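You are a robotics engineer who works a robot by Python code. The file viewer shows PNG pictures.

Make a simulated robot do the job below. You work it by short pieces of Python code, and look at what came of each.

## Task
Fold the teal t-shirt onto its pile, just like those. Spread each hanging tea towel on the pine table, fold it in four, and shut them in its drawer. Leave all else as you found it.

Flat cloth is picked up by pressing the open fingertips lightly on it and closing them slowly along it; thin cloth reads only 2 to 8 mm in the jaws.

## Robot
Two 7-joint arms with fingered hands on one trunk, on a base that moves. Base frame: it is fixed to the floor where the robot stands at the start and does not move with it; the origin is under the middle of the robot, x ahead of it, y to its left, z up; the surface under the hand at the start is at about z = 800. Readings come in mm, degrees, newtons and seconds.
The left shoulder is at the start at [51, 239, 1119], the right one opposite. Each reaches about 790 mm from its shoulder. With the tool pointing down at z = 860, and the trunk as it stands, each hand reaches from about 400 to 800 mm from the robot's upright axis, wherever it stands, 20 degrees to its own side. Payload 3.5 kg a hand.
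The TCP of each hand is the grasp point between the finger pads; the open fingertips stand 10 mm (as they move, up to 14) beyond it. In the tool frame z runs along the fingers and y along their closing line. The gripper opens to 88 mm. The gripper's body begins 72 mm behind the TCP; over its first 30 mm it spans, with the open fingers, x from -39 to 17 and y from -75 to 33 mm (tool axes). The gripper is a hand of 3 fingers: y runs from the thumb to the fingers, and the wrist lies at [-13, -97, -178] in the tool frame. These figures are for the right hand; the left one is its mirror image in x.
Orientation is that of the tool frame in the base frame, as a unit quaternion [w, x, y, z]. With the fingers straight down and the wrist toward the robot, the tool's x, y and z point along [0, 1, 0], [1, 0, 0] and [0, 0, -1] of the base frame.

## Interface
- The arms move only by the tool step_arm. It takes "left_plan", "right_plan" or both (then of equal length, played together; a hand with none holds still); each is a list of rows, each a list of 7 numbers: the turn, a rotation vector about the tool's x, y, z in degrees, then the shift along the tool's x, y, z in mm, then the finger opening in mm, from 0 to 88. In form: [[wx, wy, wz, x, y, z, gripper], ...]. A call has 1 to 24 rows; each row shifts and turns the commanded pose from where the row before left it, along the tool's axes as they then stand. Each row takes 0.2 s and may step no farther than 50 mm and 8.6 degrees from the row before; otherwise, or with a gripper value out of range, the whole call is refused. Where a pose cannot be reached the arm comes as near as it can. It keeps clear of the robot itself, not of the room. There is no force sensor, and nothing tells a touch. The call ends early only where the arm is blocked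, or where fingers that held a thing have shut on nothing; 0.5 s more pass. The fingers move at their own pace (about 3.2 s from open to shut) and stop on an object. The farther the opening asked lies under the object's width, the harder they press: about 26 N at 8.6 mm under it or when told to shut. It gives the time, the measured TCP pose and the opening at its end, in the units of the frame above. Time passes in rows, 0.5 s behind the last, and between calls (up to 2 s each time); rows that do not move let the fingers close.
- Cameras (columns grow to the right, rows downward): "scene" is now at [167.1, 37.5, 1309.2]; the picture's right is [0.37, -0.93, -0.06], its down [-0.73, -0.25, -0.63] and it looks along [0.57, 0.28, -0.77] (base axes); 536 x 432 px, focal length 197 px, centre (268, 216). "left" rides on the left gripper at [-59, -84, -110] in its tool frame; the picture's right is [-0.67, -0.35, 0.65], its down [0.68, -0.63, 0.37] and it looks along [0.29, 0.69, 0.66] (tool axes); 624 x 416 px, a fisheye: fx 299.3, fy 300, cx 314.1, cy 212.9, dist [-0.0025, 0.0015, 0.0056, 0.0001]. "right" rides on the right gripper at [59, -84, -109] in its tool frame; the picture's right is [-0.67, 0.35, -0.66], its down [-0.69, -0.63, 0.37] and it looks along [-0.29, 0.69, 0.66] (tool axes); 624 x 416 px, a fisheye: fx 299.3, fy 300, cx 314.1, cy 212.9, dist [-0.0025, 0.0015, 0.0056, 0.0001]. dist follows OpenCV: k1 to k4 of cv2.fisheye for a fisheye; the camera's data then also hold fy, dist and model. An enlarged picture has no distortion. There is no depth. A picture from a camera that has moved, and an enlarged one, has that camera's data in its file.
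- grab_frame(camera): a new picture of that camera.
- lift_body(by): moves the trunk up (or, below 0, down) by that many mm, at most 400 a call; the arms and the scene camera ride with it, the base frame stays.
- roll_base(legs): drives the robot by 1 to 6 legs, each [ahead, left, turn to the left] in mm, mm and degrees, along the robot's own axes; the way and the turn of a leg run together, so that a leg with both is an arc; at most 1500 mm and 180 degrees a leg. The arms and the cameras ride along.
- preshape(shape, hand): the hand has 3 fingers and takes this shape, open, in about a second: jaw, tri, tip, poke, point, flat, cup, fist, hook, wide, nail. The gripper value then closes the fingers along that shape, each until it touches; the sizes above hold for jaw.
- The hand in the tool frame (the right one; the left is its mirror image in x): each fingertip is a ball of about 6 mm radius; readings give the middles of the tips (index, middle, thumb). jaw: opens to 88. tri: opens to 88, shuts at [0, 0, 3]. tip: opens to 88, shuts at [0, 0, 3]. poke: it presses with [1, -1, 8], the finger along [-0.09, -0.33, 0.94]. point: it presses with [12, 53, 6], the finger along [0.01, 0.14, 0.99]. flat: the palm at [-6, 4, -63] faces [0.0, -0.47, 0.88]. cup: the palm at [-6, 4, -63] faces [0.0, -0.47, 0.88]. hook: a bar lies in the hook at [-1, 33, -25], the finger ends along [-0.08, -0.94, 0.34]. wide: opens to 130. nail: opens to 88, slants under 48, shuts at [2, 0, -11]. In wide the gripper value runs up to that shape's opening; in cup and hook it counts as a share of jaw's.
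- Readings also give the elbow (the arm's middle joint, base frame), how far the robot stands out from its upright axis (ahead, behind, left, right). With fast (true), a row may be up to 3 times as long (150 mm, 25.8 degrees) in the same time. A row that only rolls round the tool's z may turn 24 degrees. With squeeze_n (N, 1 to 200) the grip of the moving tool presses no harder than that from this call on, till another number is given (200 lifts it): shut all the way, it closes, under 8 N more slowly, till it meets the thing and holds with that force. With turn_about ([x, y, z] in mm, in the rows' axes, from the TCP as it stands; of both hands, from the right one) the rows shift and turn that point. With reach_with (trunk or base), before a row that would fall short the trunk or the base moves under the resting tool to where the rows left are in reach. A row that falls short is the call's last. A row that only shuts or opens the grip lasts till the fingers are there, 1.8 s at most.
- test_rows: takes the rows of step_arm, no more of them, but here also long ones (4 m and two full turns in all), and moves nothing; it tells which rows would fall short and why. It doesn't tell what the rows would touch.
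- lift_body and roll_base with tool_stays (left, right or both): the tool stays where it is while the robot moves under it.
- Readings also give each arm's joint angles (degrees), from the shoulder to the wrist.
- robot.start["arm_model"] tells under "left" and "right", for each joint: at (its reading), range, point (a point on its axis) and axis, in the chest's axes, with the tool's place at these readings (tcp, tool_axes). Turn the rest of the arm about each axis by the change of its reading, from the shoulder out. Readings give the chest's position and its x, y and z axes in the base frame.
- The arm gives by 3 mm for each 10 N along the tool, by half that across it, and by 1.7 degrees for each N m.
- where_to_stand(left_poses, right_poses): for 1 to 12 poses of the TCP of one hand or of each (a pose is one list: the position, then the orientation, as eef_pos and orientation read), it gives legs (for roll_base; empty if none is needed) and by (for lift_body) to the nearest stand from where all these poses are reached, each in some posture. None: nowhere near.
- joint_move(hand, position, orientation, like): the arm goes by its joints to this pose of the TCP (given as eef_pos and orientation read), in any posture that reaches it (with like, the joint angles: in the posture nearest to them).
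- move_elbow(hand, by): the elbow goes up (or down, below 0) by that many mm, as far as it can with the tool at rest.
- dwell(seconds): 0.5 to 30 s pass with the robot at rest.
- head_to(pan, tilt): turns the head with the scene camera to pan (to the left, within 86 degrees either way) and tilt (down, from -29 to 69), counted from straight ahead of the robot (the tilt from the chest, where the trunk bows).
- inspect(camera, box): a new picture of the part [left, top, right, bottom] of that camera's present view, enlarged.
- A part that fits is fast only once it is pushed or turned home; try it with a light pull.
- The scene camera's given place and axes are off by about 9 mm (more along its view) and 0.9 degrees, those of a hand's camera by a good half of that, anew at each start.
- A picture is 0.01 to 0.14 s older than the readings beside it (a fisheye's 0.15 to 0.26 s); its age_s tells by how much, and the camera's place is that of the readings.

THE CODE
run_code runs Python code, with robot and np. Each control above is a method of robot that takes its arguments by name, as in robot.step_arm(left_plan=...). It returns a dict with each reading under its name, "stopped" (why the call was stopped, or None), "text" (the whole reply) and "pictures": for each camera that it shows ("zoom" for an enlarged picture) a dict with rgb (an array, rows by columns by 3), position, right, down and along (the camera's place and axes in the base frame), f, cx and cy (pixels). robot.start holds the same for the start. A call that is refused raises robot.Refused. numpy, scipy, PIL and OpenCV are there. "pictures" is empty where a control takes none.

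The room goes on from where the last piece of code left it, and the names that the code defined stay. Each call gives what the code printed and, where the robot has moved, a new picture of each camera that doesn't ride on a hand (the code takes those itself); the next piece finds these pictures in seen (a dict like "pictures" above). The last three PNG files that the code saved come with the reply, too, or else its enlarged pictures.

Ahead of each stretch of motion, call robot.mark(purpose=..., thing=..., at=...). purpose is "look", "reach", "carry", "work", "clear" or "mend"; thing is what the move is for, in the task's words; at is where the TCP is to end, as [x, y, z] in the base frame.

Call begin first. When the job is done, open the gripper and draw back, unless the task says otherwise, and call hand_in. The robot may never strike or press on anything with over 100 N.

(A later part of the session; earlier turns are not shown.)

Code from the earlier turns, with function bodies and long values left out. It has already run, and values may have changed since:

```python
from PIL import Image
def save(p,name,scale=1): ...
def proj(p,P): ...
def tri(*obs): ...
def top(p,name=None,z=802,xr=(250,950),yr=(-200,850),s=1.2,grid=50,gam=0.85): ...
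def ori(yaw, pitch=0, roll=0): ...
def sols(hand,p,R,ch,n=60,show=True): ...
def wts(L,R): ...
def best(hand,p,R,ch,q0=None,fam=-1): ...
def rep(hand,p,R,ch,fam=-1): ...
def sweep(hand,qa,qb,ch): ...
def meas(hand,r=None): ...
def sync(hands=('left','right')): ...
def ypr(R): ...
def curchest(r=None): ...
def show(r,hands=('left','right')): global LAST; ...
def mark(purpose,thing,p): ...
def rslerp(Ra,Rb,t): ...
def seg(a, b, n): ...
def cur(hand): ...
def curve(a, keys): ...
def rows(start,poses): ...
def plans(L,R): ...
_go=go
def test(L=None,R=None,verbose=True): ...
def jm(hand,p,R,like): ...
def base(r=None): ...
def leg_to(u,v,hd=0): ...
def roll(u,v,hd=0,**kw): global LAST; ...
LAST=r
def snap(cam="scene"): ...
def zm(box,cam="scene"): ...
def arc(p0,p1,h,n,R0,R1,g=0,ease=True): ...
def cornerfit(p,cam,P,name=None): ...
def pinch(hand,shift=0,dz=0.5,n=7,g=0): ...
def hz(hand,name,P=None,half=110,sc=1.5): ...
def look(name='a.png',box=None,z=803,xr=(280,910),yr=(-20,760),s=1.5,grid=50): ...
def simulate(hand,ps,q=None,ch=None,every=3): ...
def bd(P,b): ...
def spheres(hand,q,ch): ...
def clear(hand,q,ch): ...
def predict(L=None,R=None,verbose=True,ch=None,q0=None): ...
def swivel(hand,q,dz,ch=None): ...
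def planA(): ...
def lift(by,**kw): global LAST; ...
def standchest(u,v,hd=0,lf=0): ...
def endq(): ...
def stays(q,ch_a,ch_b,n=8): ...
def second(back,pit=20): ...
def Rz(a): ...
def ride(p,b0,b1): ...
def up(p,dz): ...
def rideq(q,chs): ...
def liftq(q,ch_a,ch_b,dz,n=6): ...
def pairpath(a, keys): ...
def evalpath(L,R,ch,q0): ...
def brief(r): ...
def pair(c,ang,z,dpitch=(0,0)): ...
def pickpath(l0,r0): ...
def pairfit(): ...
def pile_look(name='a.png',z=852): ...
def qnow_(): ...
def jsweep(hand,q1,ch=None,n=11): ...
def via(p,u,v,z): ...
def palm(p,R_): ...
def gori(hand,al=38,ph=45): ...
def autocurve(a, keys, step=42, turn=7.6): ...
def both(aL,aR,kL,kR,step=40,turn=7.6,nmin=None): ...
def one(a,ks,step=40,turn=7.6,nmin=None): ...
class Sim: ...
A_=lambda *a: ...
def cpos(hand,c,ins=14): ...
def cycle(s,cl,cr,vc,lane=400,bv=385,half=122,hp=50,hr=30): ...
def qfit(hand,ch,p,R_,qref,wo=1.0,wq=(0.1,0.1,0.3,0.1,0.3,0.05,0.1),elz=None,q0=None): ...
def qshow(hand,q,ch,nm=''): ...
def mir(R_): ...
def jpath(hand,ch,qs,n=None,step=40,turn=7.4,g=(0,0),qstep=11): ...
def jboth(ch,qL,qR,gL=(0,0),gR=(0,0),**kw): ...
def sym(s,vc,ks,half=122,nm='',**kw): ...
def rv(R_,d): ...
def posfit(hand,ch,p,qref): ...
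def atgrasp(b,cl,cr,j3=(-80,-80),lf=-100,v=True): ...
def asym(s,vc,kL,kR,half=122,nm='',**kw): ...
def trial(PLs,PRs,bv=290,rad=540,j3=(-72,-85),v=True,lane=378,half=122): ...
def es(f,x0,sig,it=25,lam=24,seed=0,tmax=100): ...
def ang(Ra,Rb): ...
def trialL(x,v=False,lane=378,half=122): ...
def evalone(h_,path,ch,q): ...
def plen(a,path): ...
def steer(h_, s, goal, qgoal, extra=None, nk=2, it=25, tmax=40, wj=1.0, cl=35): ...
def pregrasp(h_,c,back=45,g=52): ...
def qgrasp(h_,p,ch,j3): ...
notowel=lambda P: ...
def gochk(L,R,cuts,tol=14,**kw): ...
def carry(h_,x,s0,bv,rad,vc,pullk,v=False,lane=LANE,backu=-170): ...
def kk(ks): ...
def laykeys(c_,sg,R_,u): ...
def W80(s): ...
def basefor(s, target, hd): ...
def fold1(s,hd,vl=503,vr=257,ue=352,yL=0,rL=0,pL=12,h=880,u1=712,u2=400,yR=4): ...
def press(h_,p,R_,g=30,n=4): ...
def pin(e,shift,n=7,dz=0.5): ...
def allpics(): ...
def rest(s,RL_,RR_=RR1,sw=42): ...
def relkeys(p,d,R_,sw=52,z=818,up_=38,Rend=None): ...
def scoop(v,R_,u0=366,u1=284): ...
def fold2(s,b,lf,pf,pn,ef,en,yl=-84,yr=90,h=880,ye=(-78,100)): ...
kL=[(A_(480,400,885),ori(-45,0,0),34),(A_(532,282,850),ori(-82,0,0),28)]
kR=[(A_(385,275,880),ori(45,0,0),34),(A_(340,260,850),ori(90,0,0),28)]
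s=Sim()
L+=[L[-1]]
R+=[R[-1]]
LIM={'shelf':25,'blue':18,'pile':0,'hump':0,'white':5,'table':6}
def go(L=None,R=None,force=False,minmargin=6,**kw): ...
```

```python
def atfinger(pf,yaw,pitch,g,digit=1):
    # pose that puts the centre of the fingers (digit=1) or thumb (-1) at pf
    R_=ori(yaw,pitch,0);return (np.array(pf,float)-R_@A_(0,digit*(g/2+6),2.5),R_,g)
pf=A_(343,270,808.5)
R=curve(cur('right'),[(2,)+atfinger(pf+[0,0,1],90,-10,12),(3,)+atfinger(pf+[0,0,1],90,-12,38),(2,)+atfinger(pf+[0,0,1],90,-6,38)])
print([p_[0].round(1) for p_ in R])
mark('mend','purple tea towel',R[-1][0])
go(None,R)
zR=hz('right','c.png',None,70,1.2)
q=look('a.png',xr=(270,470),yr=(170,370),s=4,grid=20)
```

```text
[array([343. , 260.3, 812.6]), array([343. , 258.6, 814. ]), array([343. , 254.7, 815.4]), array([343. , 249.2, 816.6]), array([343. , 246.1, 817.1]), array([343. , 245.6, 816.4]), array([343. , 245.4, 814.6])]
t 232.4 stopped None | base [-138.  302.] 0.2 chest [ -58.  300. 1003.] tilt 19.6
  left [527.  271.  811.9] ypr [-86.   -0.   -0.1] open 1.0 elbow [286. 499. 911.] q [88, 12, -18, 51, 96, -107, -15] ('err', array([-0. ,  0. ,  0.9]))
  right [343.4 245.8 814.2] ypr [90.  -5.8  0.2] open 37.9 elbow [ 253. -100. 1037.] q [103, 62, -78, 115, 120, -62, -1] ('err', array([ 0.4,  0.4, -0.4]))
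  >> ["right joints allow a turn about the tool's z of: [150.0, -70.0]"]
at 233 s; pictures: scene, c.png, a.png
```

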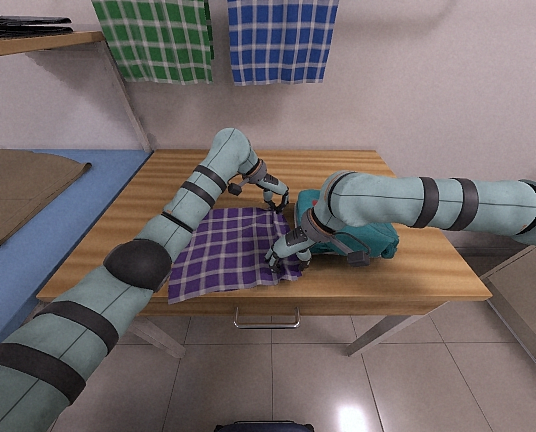

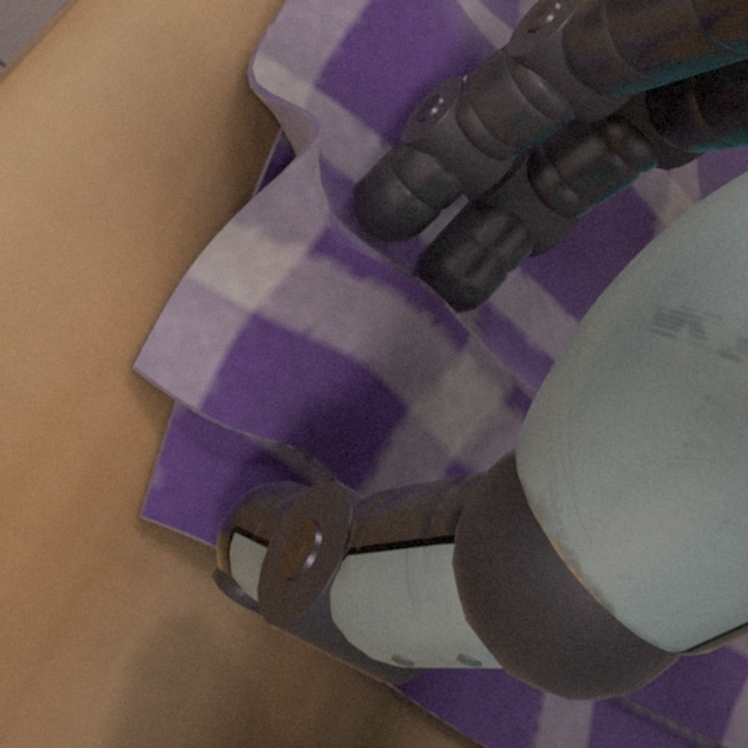

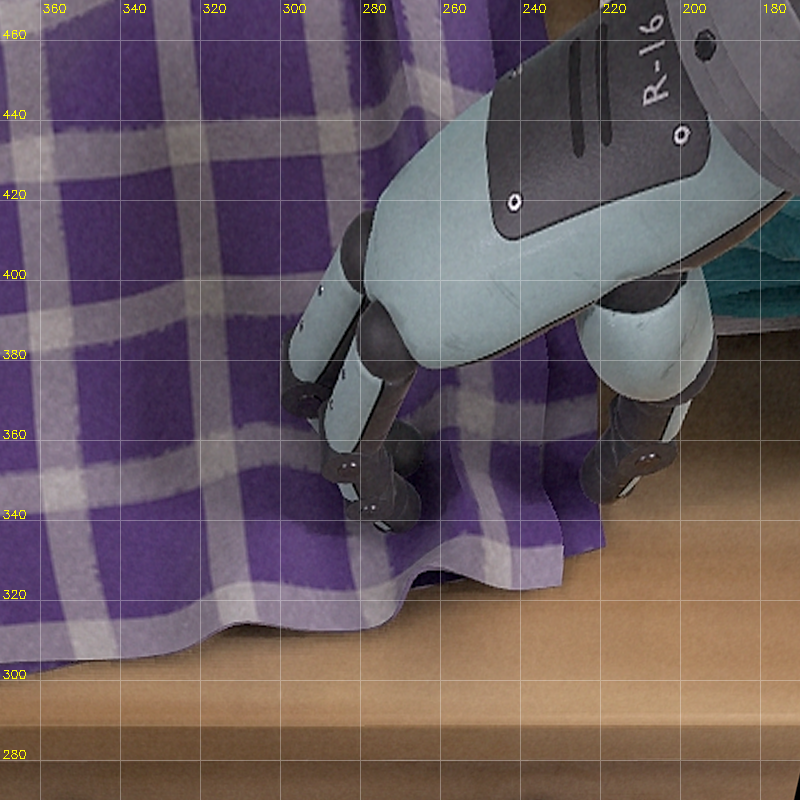

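```python
pf=A_(346,271,808.3)
R=curve(cur('right'),[(2,)+atfinger(pf,90,3,36)])+[atfinger(pf,90,3,g) for g in (36,30,24,18,12,6,0,0,0)]
print([p_[0].round(1) for p_ in R])
go(None,R)
zR=hz('right','c.png',None,70,1.2)
q=look('a.png',xr=(270,470),yr=(170,370),s=4,grid=20)
```

```text
[array([344.5, 246.2, 812.1]), array([346. , 246.9, 809.5]), array([346. , 246.9, 809.5]), array([346. , 249.9, 809.7]), array([346. , 252.9, 809.9]), array([346. , 255.9, 810. ]), array([346. , 258.9, 810.2]), array([346. , 261.9, 810.3]), array([346. , 264.9, 810.5]), array([346. , 264.9, 810.5]), array([346. , 264.9, 810.5])]
t 237.4 stopped None | base [-139.  302.] 0.2 chest [ -58.  300. 1003.] tilt 19.6
  left [526.9 271.  812.2] ypr [-85.9  -0.    0. ] open 0.5 elbow [286. 499. 911.] q [88, 13, -18, 51, 96, -107, -15] ('err', array([-0.1,  0. ,  1.2]))
  right [346.6 265.3 810.7] ypr [90.1  3.  -0. ] open 7.2 elbow [ 249. -106. 1013.] q [96, 62, -74, 115, 118, -54, -8] ('err', array([0.6, 0.4, 0.2]))
  >> ["right joints allow a turn about the tool's z of: [170.0, -80.0]"]
at 238 s; pictures: scene, c.png, a.png
```

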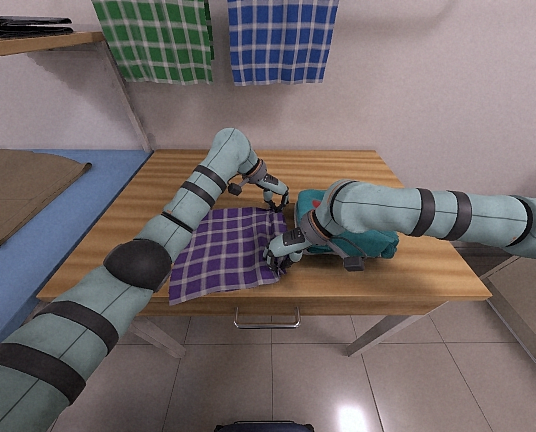

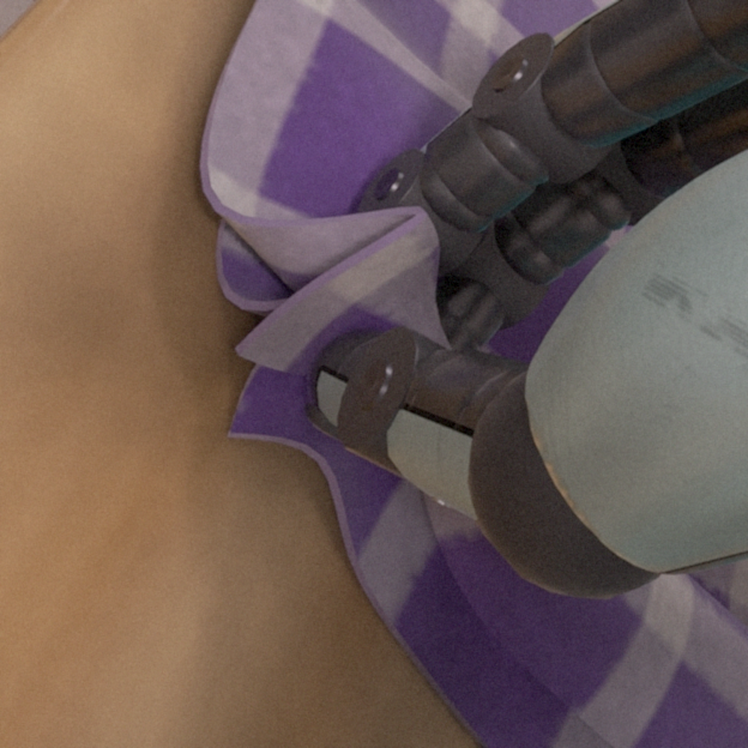

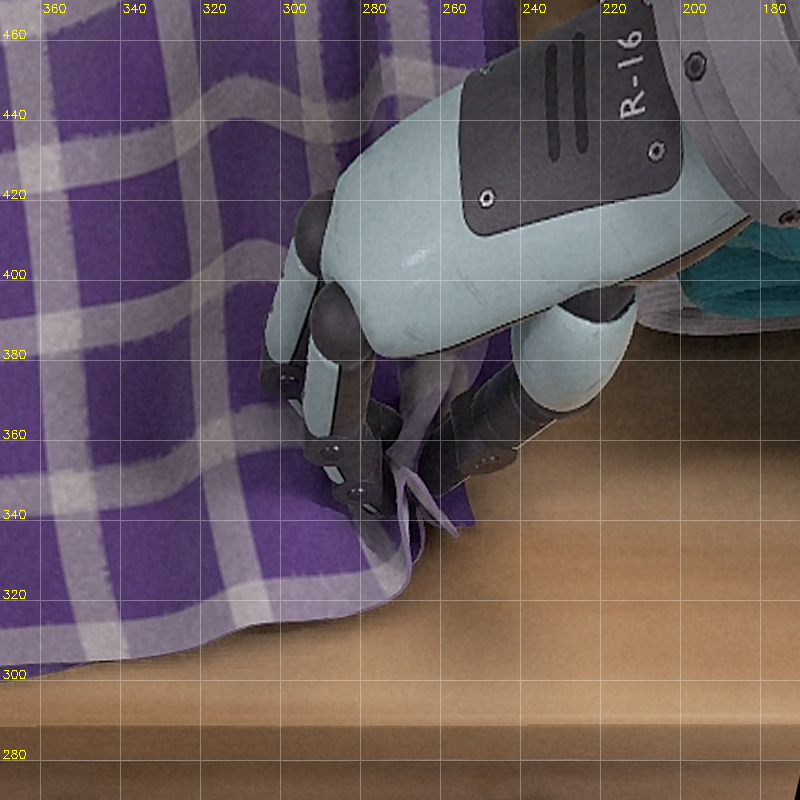

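```python
def foldkeys(p,e,y0,y1,h=868,zend=828):
    p=np.array(p[:2],float);e=np.array(e,float);d=(e-p)/np.linalg.norm(e-p)
    return [(2,np.r_[p+d*14,836],ori(y0,0,0),0),(2,np.r_[p+d*55,h],ori(y0,0,0),0),(3,np.r_[e-d*55,h],ori((y0+y1)/2,0,0),0),(3,np.r_[e,zend],ori(y1,0,0),0)]
L=curve(cur('left'),foldkeys(cur('left')[0],(503,472),-86,-80));R=curve(cur('right'),foldkeys(cur('right')[0],(322,443),90,99))
s=Sim();s.arms(L,R);print(W80(s))
mark('work','purple tea towel',R[-1][0])
go(L,R)
q=look('a.png',xr=(240,600),yr=(250,600),s=2.5)
zL=hz('left','b.png',None,90,1.2);zR=hz('right','c.png',None,90,1.2)
```

```text
arms[10]: err 0.0 margin 31 dq 5 clear (16, 'pile') aa 102 | l [72, 34, -8, 73, 115, -123, -6] el [251, 637, 877] | r [109, 29, -77, 92, 118, -59, -1] el [302, 67, 1022]
{'table': 20, 'pile': 16, 'hump': 28}
t 240.8 stopped None | base [-139.  302.] 0.2 chest [ -57.  302. 1003.] tilt 19.7
  left [503.2 472.2 826.5] ypr [-79.9  -0.   -0.2] open 0.5 elbow [252. 645. 874.] q [72, 36, -9, 76, 116, -123, -4] ('err', array([ 0.2,  0.2, -1.5]))
  right [322.7 443.3 827.2] ypr [98.8  0.   0.1] open 4.8 elbow [ 304.   65. 1024.] q [110, 30, -77, 94, 117, -59, 1] ('err', array([ 0.7,  0.3, -0.8]))
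  >> ["left joints allow a turn about the tool's z of: [60.0, -110.0]", "right joints allow a turn about the tool's z of: [100.0, -80.0]"]
at 241 s; pictures: scene, a.png, b.png, c.png
```

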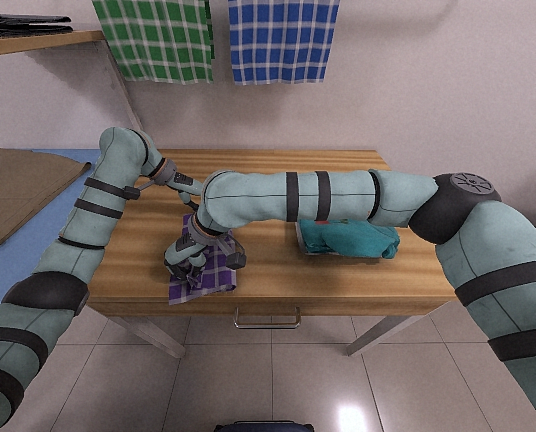

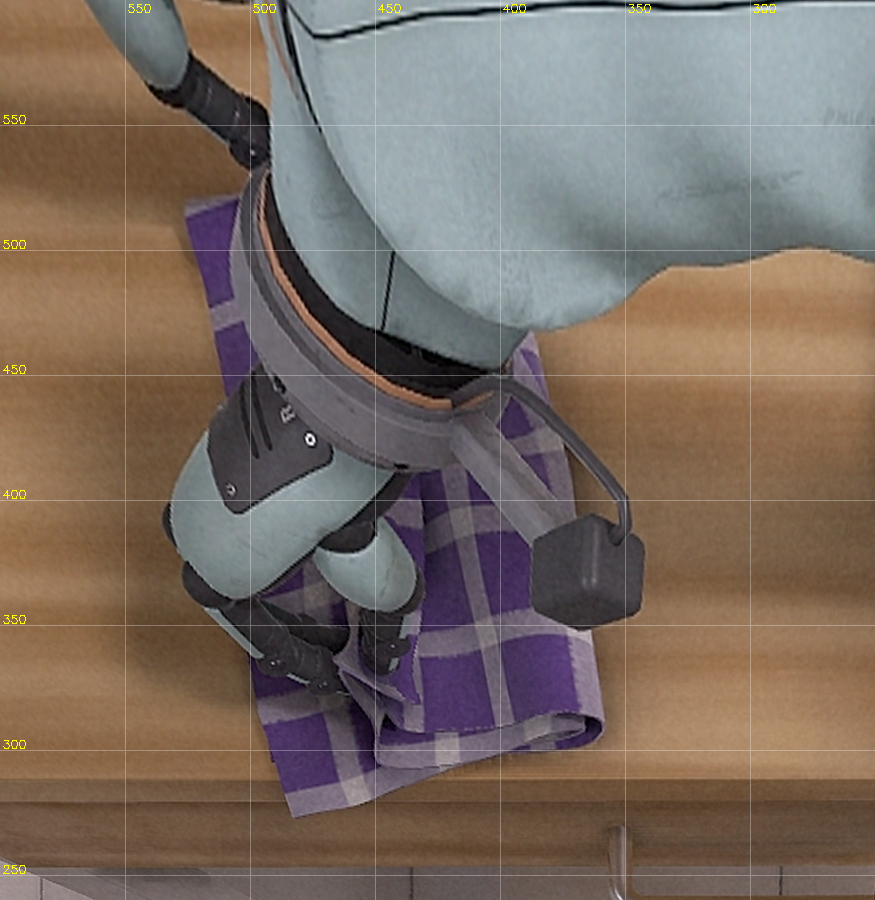

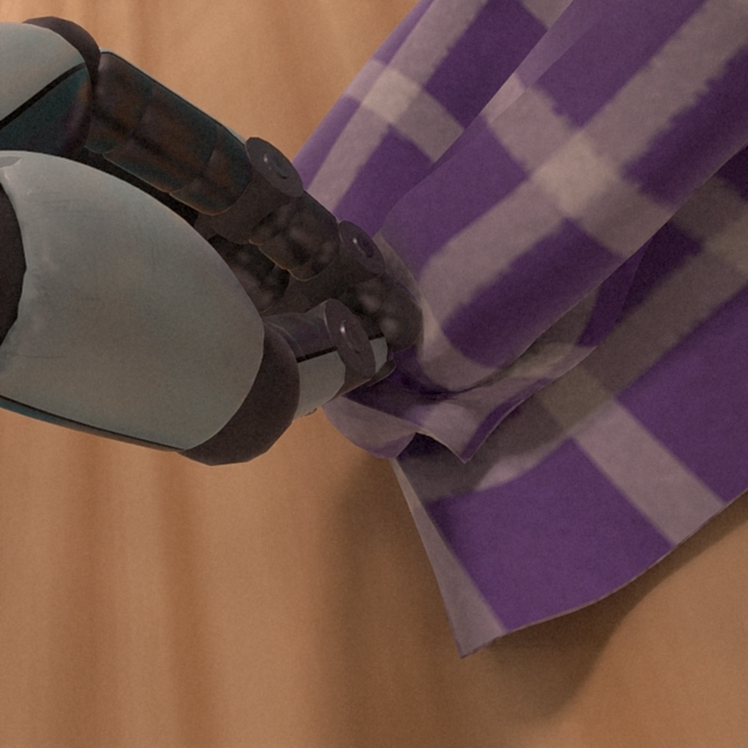

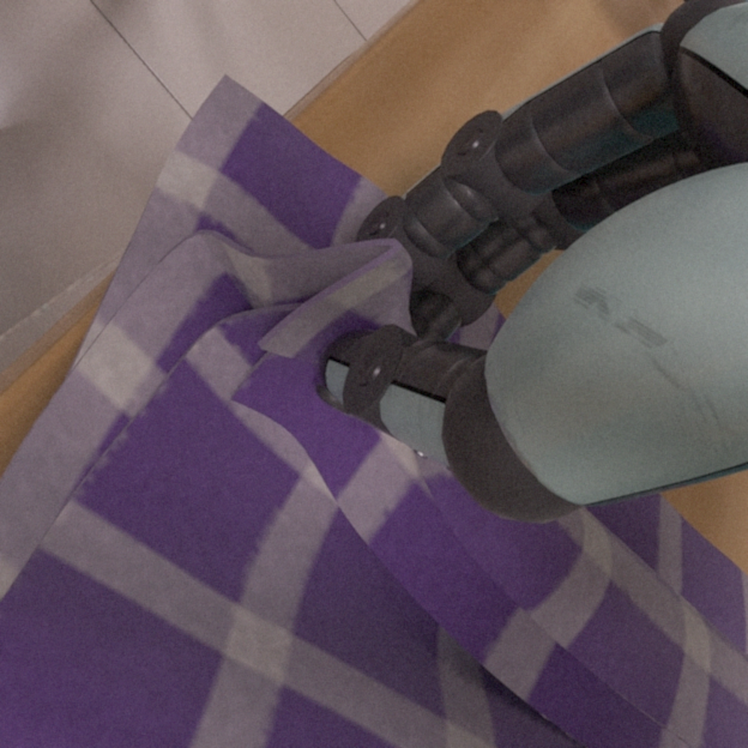

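```python
def scoopkeys(p,yaw,d,R_,z=821,g=44,sw=88,adv=8):
    p=np.array(p[:2],float);d=np.array(d,float);at=lambda t,zz:np.r_[p+d*t,zz]
    return [(1,at(adv,z+6),R_,0),(6,at(adv-g/2+2,z+6),R_,g),(1,at(adv-g/2+2,z),R_,g),(7,at(adv-g/2+2+sw,z),R_,g),(2,at(adv-g/2+sw,z+35),R_,g)]
d=A_(np.cos(np.radians(98.5)),np.sin(np.radians(98.5)))
L=curve(cur('left'),scoopkeys(cur('left')[0],0,d,ori(-81,-2,0),sw=84));R=curve(cur('right'),scoopkeys(cur('right')[0],0,d,ori(99,3,0),sw=88))
s=Sim();s.arms(L,R);print(W80(s),L[-1][0],R[-1][0])
mark('work','purple tea towel',R[-1][0])
go(L,R)
q=look('a.png',xr=(240,600),yr=(300,650),s=2.5)
zL=hz('left','b.png',A_(480,480,810),110,1.2);zR=hz('right','c.png',A_(330,460,810),110,1.2)
```

```text
arms[17]: err 0.0 margin 34 dq 3 clear (20, 'table') aa 97 | l [72, 44, -9, 73, 126, -130, -6] el [242, 680, 903] | r [113, 18, -75, 81, 119, -59, 0] el [296, 130, 1030]
{'table': 20, 'blue': 44} [492.65334122 541.23111044 856.        ] [311.06210358 516.18717389 856.        ]
t 244.7 stopped None | base [-139.  302.] 0.2 chest [ -58.  302. 1004.] tilt 19.6
  left [493.3 541.4 854.8] ypr [-81.2  -2.1   0.1] open 42.2 elbow [242. 684. 899.] q [72, 45, -8, 75, 128, -131, -4] ('err', array([ 0.7,  0.2, -1.2]))
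  right [311.1 517.3 854.9] ypr [99.   3.  -0.1] open 42.7 elbow [ 297.  128. 1035.] q [114, 19, -76, 83, 119, -58, 1] ('err', array([ 0. ,  1.1, -1.1]))
  >> ["left joints allow a turn about the tool's z of: [40.0, -140.0]", "right joints allow a turn about the tool's z of: [70.0, -50.0]"]
at 245 s; pictures: scene, a.png, b.png, c.png
```

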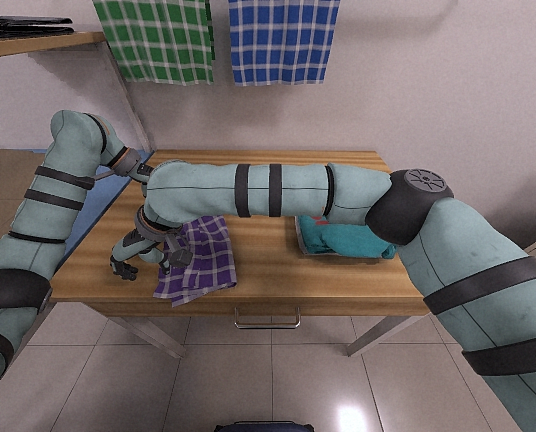

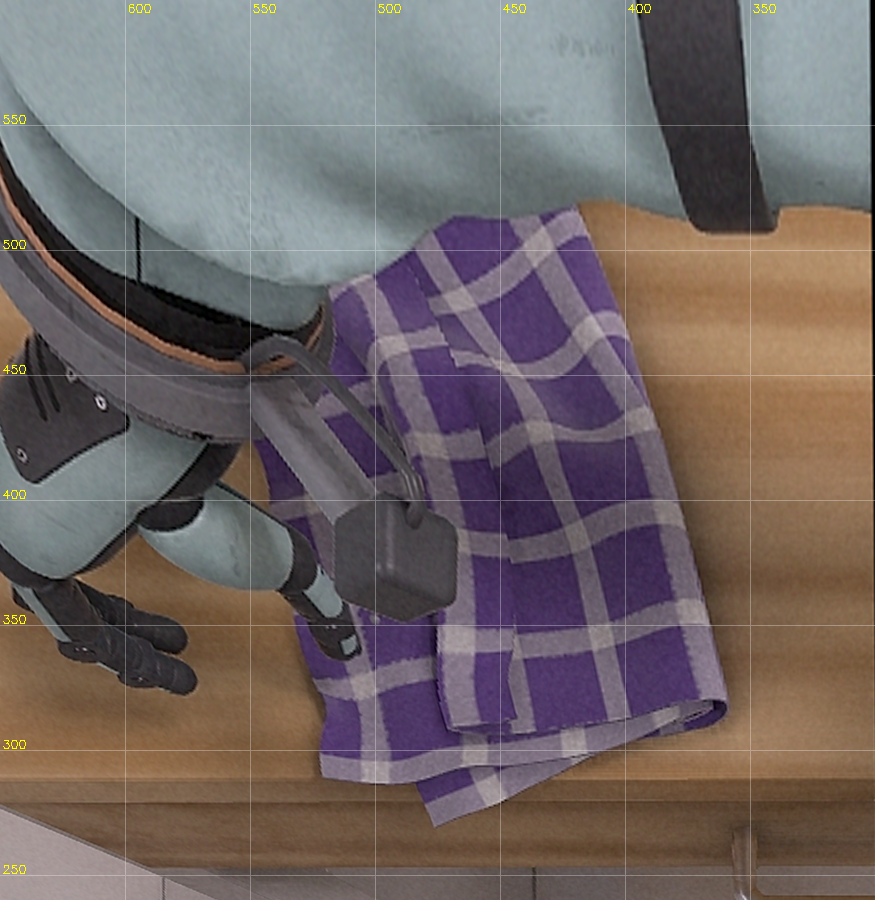

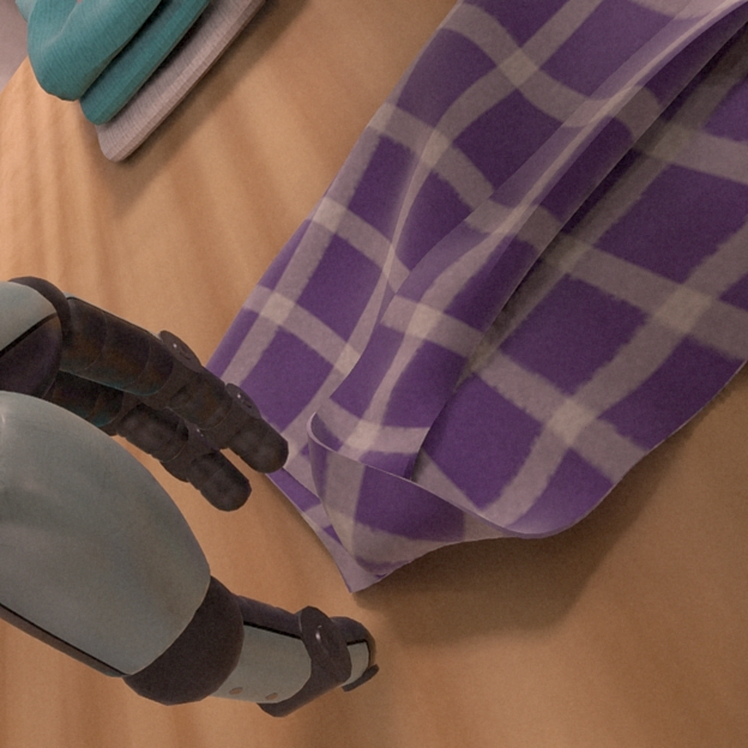

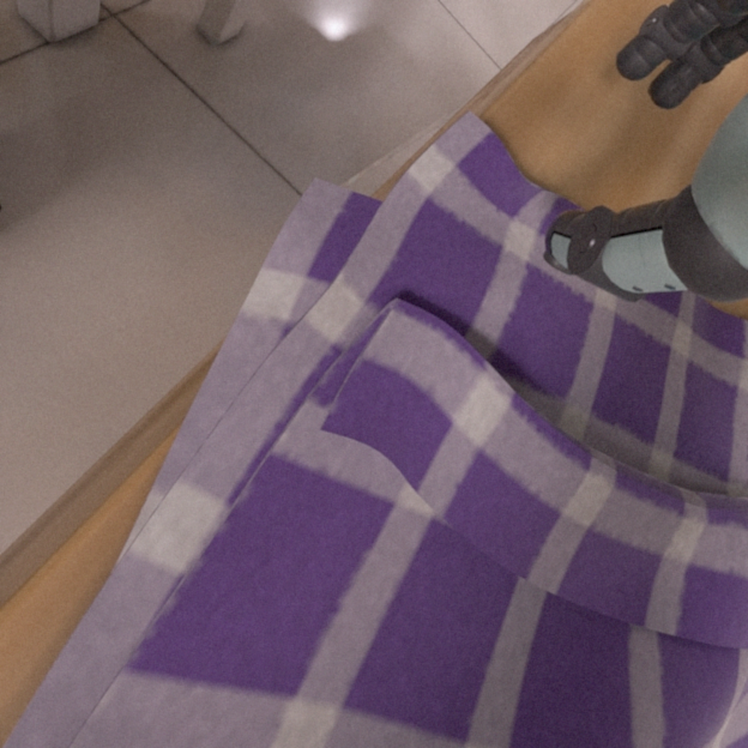

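```python
def htop(hand,name,z=810,xr=(250,600),yr=(320,620),s=2.5,grid=25):
    p=snap(hand);im=top(p,None,z=z,xr=xr,yr=yr,s=s,grid=grid,gam=0.7);Image.fromarray(im).save(name);return p
pL_=htop('left','a.png');pR_=htop('right','b.png')
zL=hz('left','c.png',A_(500,510,815),60,1.5)
```

```text
at 245 s; pictures: a.png, b.png, c.png
```

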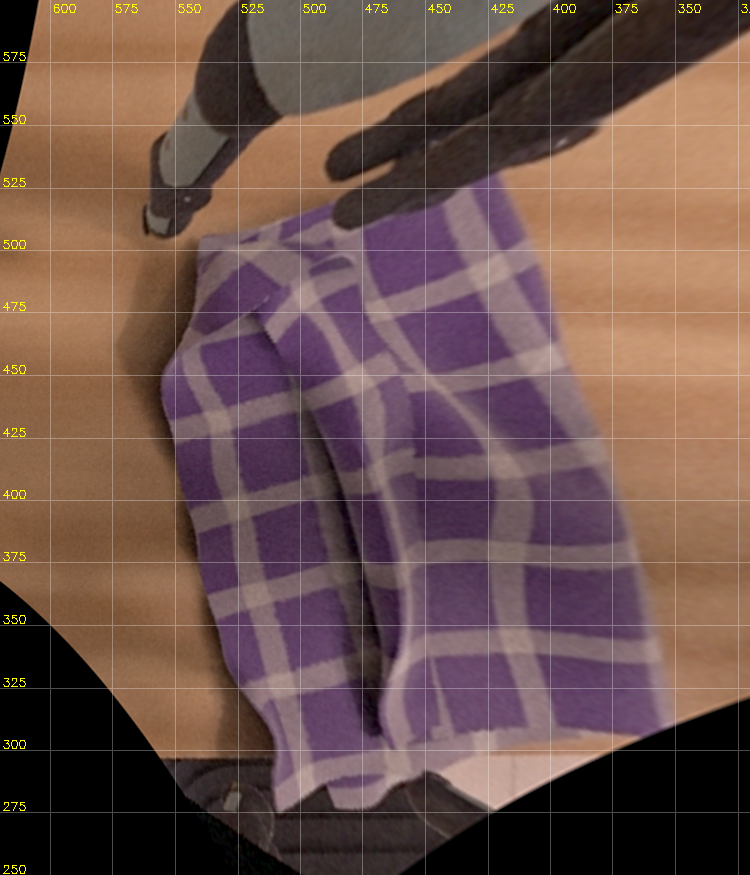

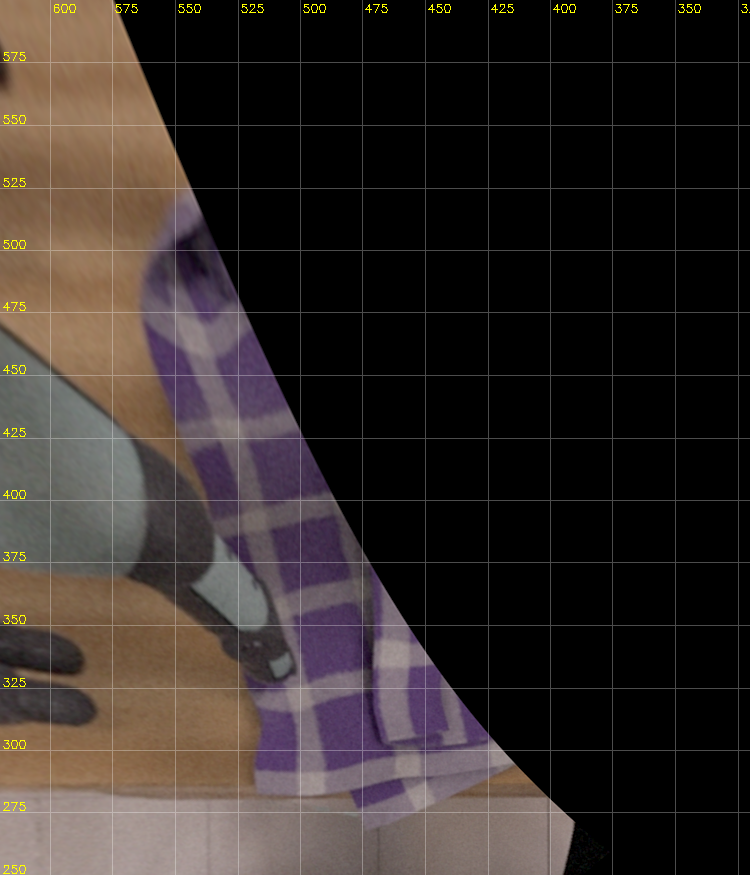

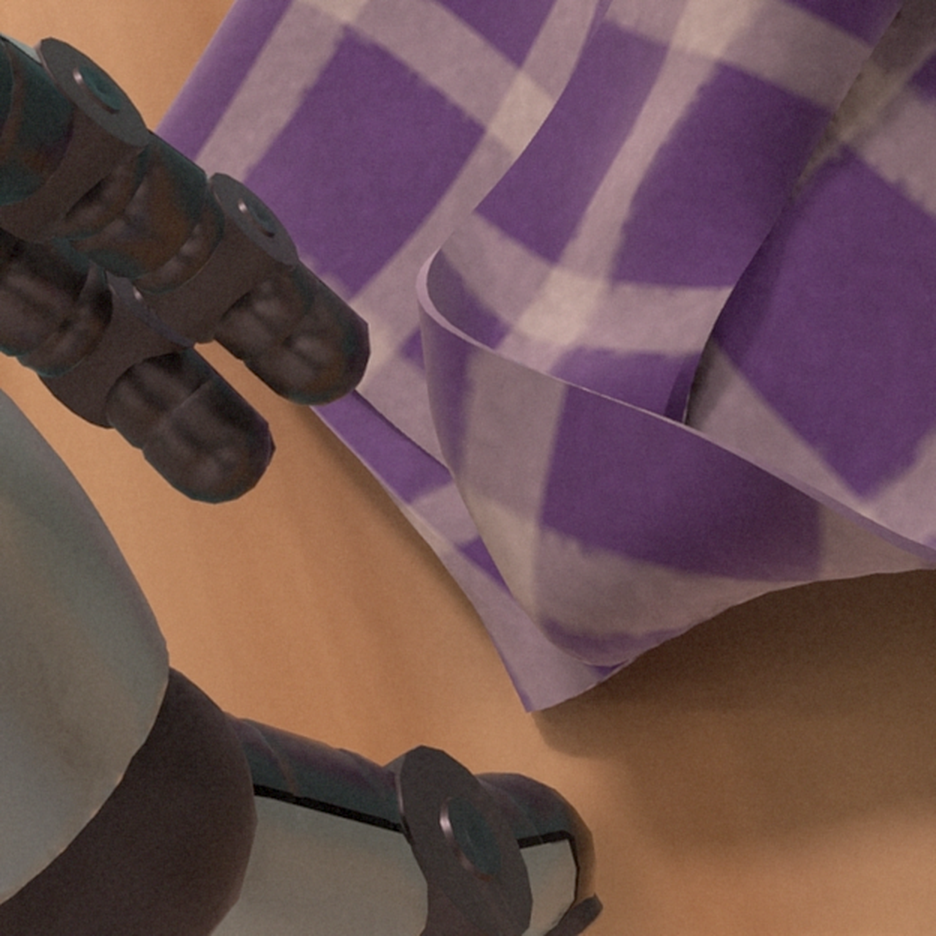

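```python
def sweepkeys(p0,p1,yaw,pitch,digit,zc,g=44,hop=28,n=7):
    p0,p1=np.array(p0,float),np.array(p1,float);f=lambda p,z:atfinger(np.r_[p,z],yaw,pitch,g,digit)
    return [(4,)+f(p0,zc+hop),(2,)+f(p0,zc),(n,)+f(p1,zc+1),(2,)+f(p1,zc+32)]
L=curve(cur('left'),sweepkeys((470,450),(450,522),-75,-7,1,815));R=curve(cur('right'),sweepkeys((340,428),(326,497),101,8,-1,814.5))
s=Sim();s.arms(L,R);print(W80(s),L[-1][0],R[-1][0])
mark('mend','purple tea towel',R[-1][0])
go(L,R)
pL_=htop('left','a.png');q=look('b.png',xr=(240,600),yr=(300,650),s=2.5)
zL=hz('left','c.png',A_(450,490,815),130,1.5)
```

```text
arms[15]: err 0.0 margin 35 dq 5 clear (13, 'blue') aa 68 | l [65, 50, -10, 91, 128, -128, 8] el [210, 718, 891] | r [109, 17, -72, 78, 120, -57, -8] el [297, 127, 1010]
{'table': 22, 'blue': 13, 'hump': 48} [442.88593955 548.55003506 852.89370699] [320.77573115 523.8765333  852.872517  ]
Traceback (most recent call last):
  File "code144", line 7, in <module>
    go(L,R)
    ~~^^^^^
  File "code138", line 7, in go
    if bad: raise RuntimeError('too near the room, not moved '+str(bad))
            ^^^^^^^^^^^^^^^^^^^^^^^^^^^^^^^^^^^^^^^^^^^^^^^^^^^^^^^^^^^^
RuntimeError: too near the room, not moved {'blue': 10}
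at 245 s; pictures: none, as the robot has not moved
```

```python
qq=swivel('left',qnow_()['left'],70);qshow('left',qq,curchest())
show(robot.move_elbow(hand='left',by=70))
s=Sim();s.arms(L,R);print(W80(s))
go(L,R)
pL_=htop('left','a.png');q=look('b.png',xr=(240,600),yr=(300,650),s=2.5)
zL=hz('left','c.png',A_(450,490,815),130,1.5)
```

```text
l [81, 62, -40, 76, 137, -101, -21] p [491, 540, 858] ypr [-81.  -2.   0.] z [-0.    0.04 -1.  ] y [ 0.15 -0.99 -0.04] el [229, 732, 971] (95, 'upper', 'white')
t 246.4 stopped None | base [-138.  302.] 0.2 chest [ -56.  303. 1003.] tilt 19.7
  left [493.9 541.7 854.7] ypr [-81.2  -2.1   0. ] open 42.5 elbow [229. 731. 966.] q [81, 62, -38, 76, 136, -102, -20] ('err', array([ 1.3,  0.5, -1.3]))
  right [312.3 517.5 854.8] ypr [99.   3.  -0.1] open 42.7 elbow [ 298.  128. 1034.] q [115, 19, -76, 82, 119, -58, 2] ('err', array([ 1.3,  1.3, -1.2]))
arms[15]: err 0.0 margin 32 dq 5 clear (48, 'hump') aa 68 | l [75, 70, -39, 92, 132, -96, -9] el [194, 764, 977] | r [109, 17, -72, 78, 120, -57, -8] el [297, 127, 1010]
{'hump': 48}
t 249.8 stopped None | base [-139.  302.] 0.2 chest [ -57.  303. 1004.] tilt 19.6
  left [443.9 549.1 851.7] ypr [-75.1  -7.2  -0.1] open 42.5 elbow [194. 766. 977.] q [76, 71, -39, 93, 132, -96, -8] ('err', array([ 1. ,  0.6, -1.2]))
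  right [321.6 524.9 851.6] ypr [100.9   8.1   0. ] open 42.7 elbow [ 299.  125. 1008.] q [110, 18, -72, 80, 119, -57, -6] ('err', array([ 0.8,  1.1, -1.3]))
  >> ["left joints allow a turn about the tool's z of: [40.0, -70.0]", "right joints allow a turn about the tool's z of: [80.0, -50.0]"]
at 250 s; pictures: scene, a.png, b.png, c.png
```

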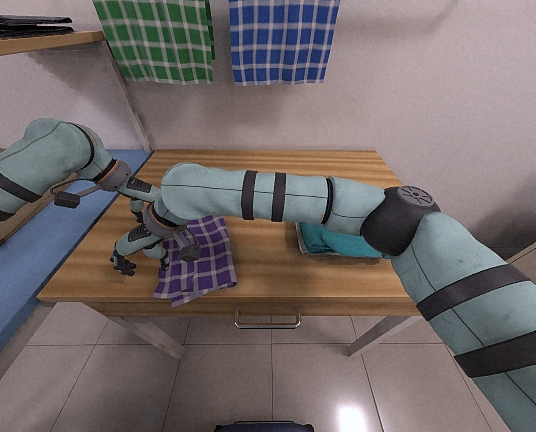

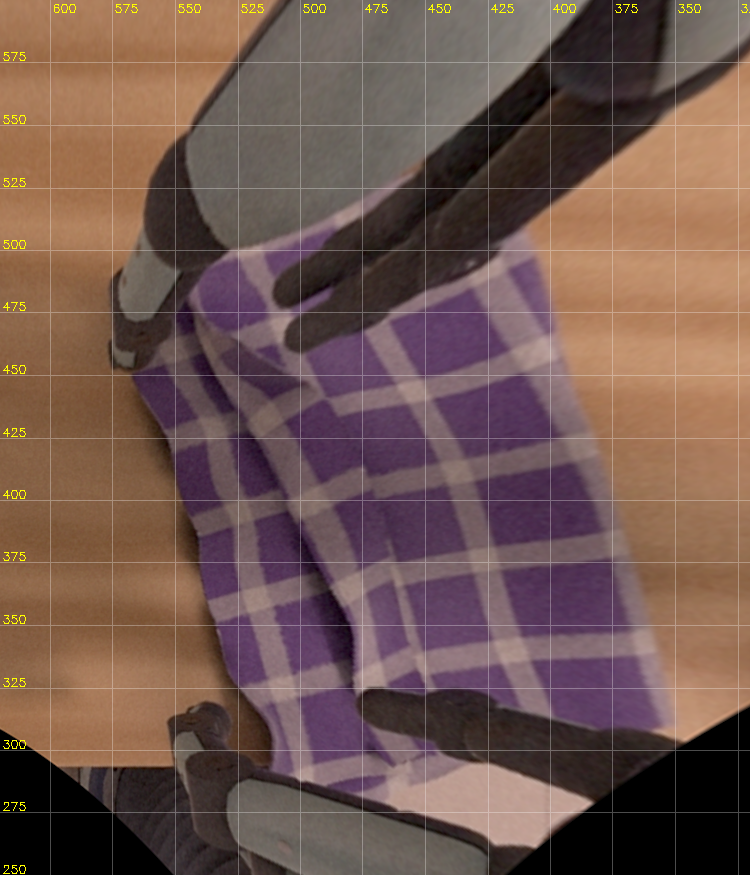

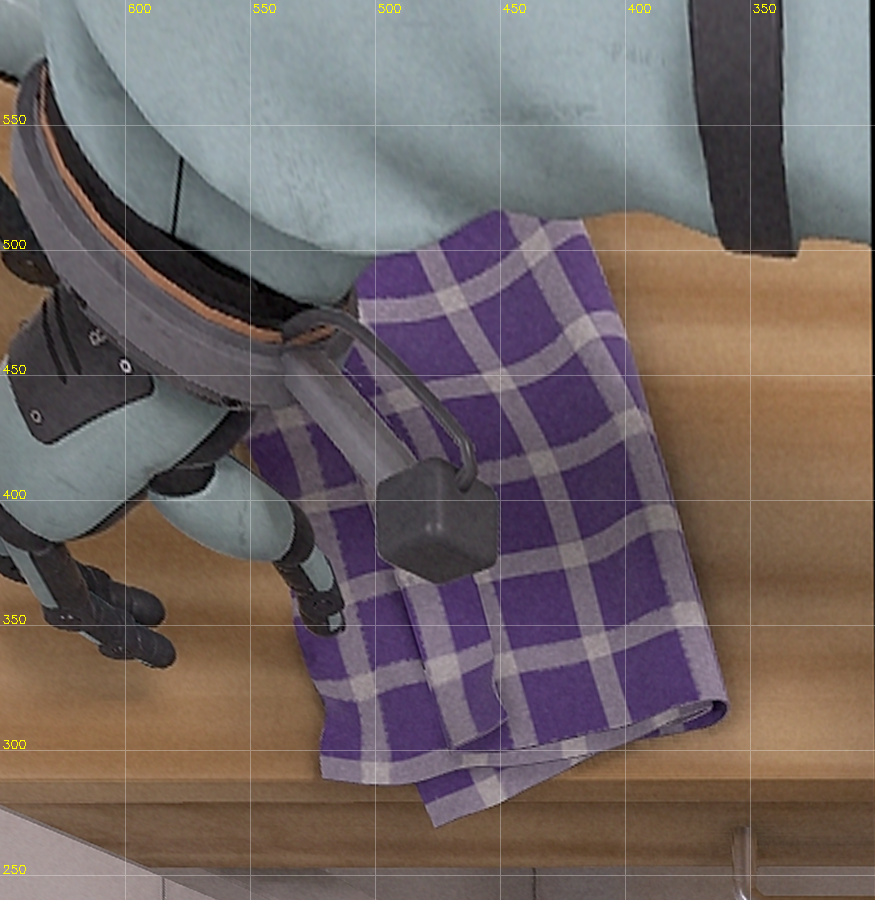

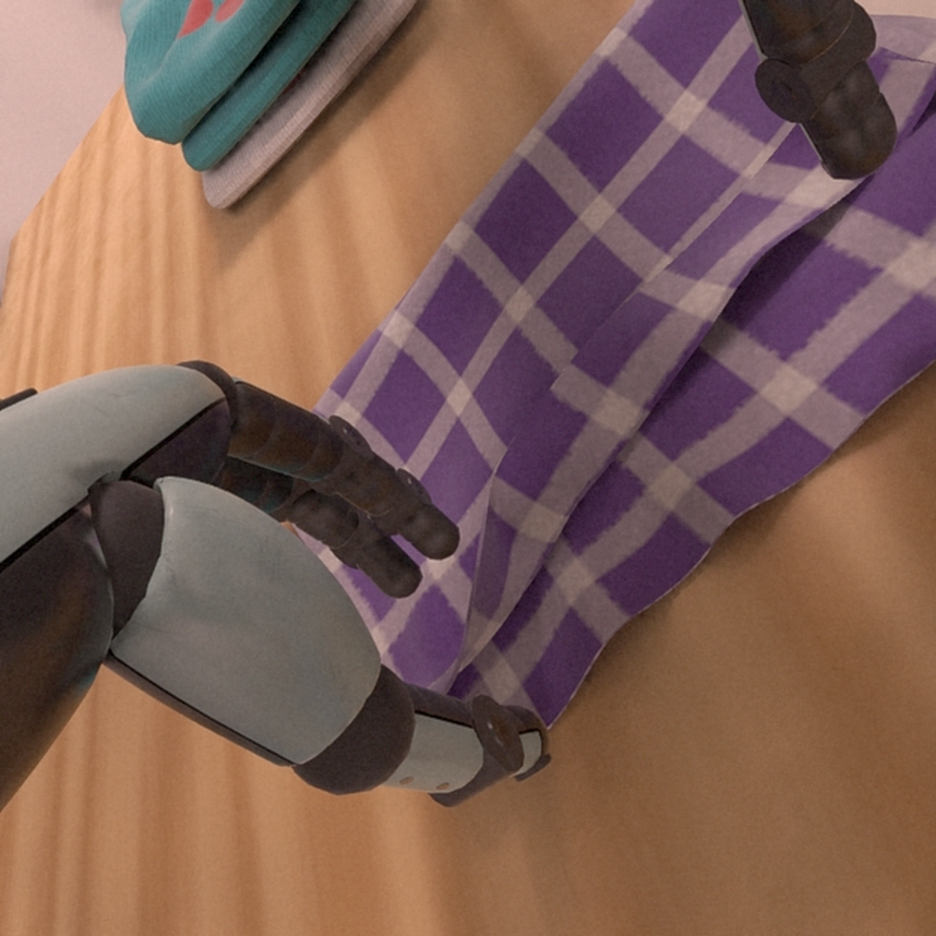

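```python
zR=hz('right','a.png',A_(330,460,810),70,1.5)
P0=A_(330,460,810);p=snap();u_,v_=proj(p,P0);zS=zm([u_-40,v_-35,u_+40,v_+30]);save(zS,'b.png',2)
zL=hz('left','c.png',A_(340,460,810),50,1.5)
```

```text
at 250 s; pictures: a.png, b.png, c.png
```

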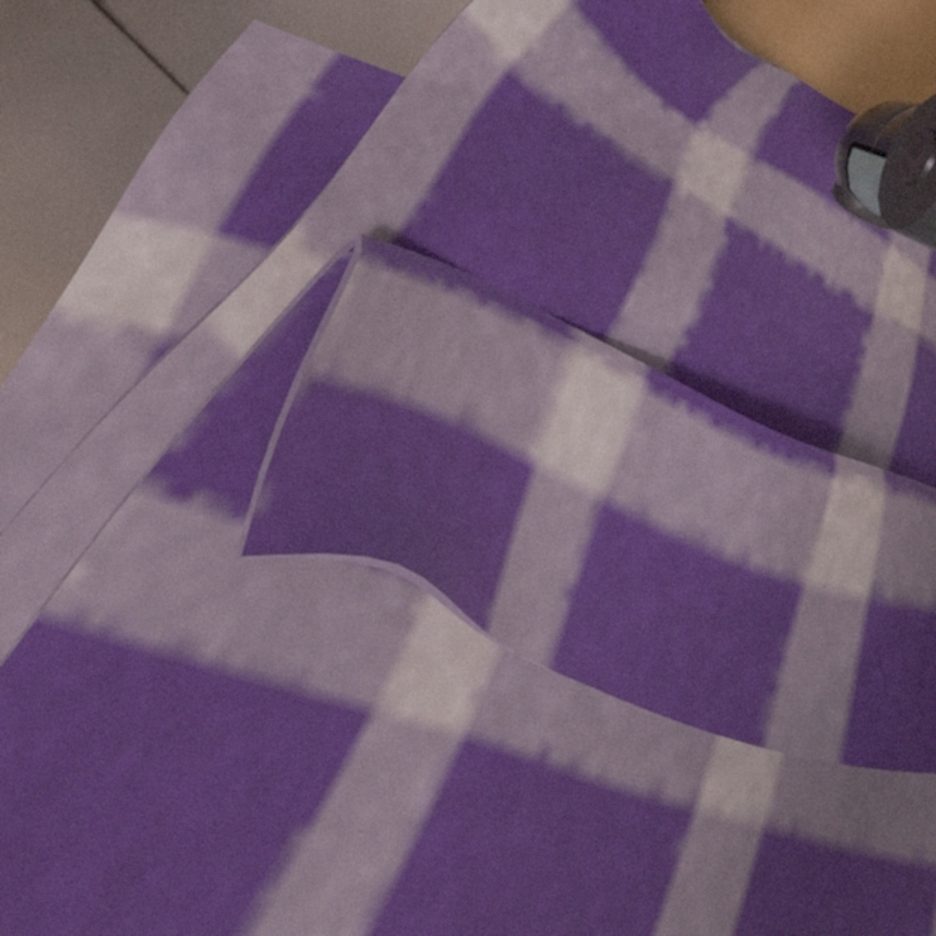

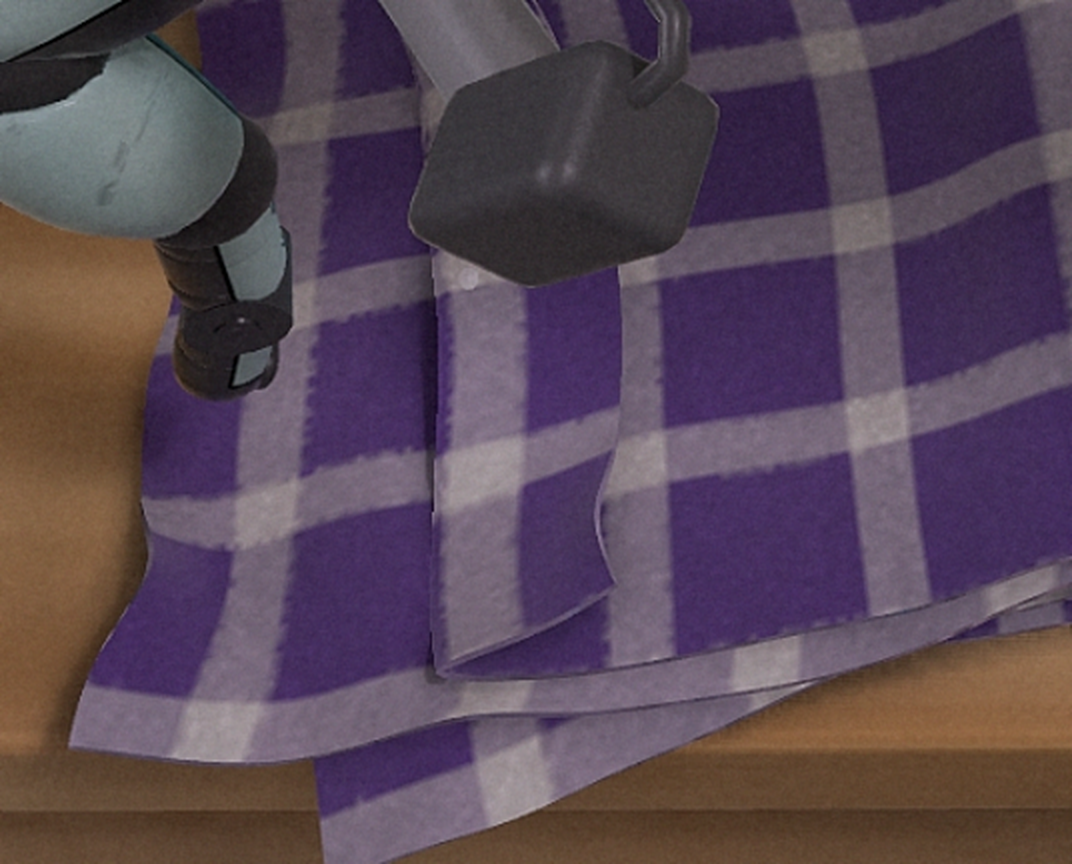

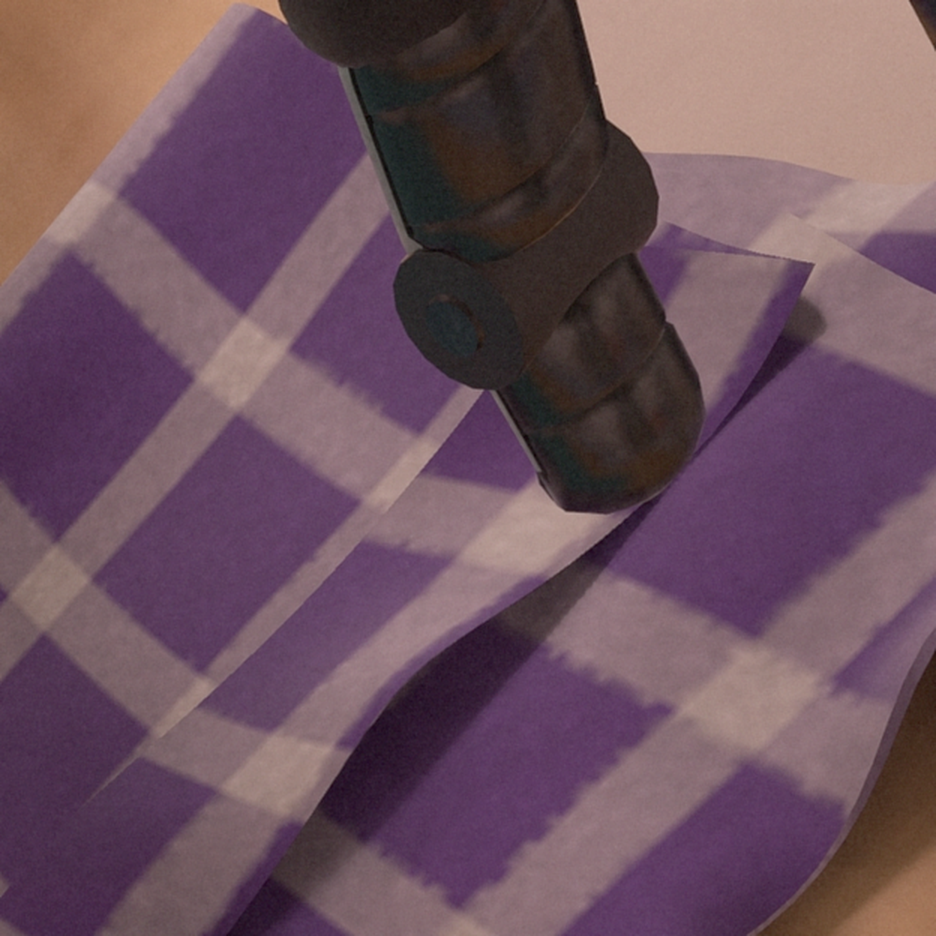

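```python
print('corner',tri((zR,243/1.5,554/1.5),(zS,613/2,590/2),(zL,665/1.5,223/1.5)))
print('fold corner',tri((zR,357/1.5,238/1.5),(zS,437/2,675/2),(zL,812/1.5,263/1.5)))
print('hem at stripe1',tri((zR,520/1.5,655/1.5),(zS,617/2,428/2),(zL,390/1.5,507/1.5)))
print('cuff crossing',tri((zR,588/1.5,418/1.5),(zS,483/2,474/2),(zL,525/1.5,537/1.5)))
print('layer4 crossing',tri((zS,877/2,418/2),(zL,242/1.5,362/1.5)))
print('layer3 crossing',tri((zR,712/1.5,172/1.5),(zS,268/2,510/2),(zL,750/1.5,700/1.5)))
print('hem stripe2',tri((zR,803/1.5,757/1.5),(zL,185/1.5,722/1.5)))
print(LAST['right_fingertips'],LAST['left_fingertips'])
```

```text
corner (array([304.6, 443.8, 813.5]), [3.2, 3.5, 6.5])
fold corner (array([294.4, 465.1, 812.6]), [1.0, 1.1, 0.6])
hem at stripe1 (array([337.2, 451.3, 807. ]), [0.7, 0.9, 0.7])
cuff crossing (array([328.6, 469.8, 808.1]), [1.0, 1.0, 0.2])
layer4 crossing (array([339.3, 410.8, 806.6]), [0.8, 0.8])
layer3 crossing (array([323.6, 503.3, 804.7]), [1.1, 1.5, 0.8])
hem stripe2 (array([371.3, 461.1, 808.3]), [1.2, 1.2])
[[4.3, 26.8, 4.3], [-8.9, 27.9, 2.6], [0.1, -28.8, 2.3]] [[-4.7, 28.2, 4.2], [8.8, 28.3, 3.2], [-1.1, -29.0, 3.3]]
at 250 s; pictures: none, as the robot has not moved
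```

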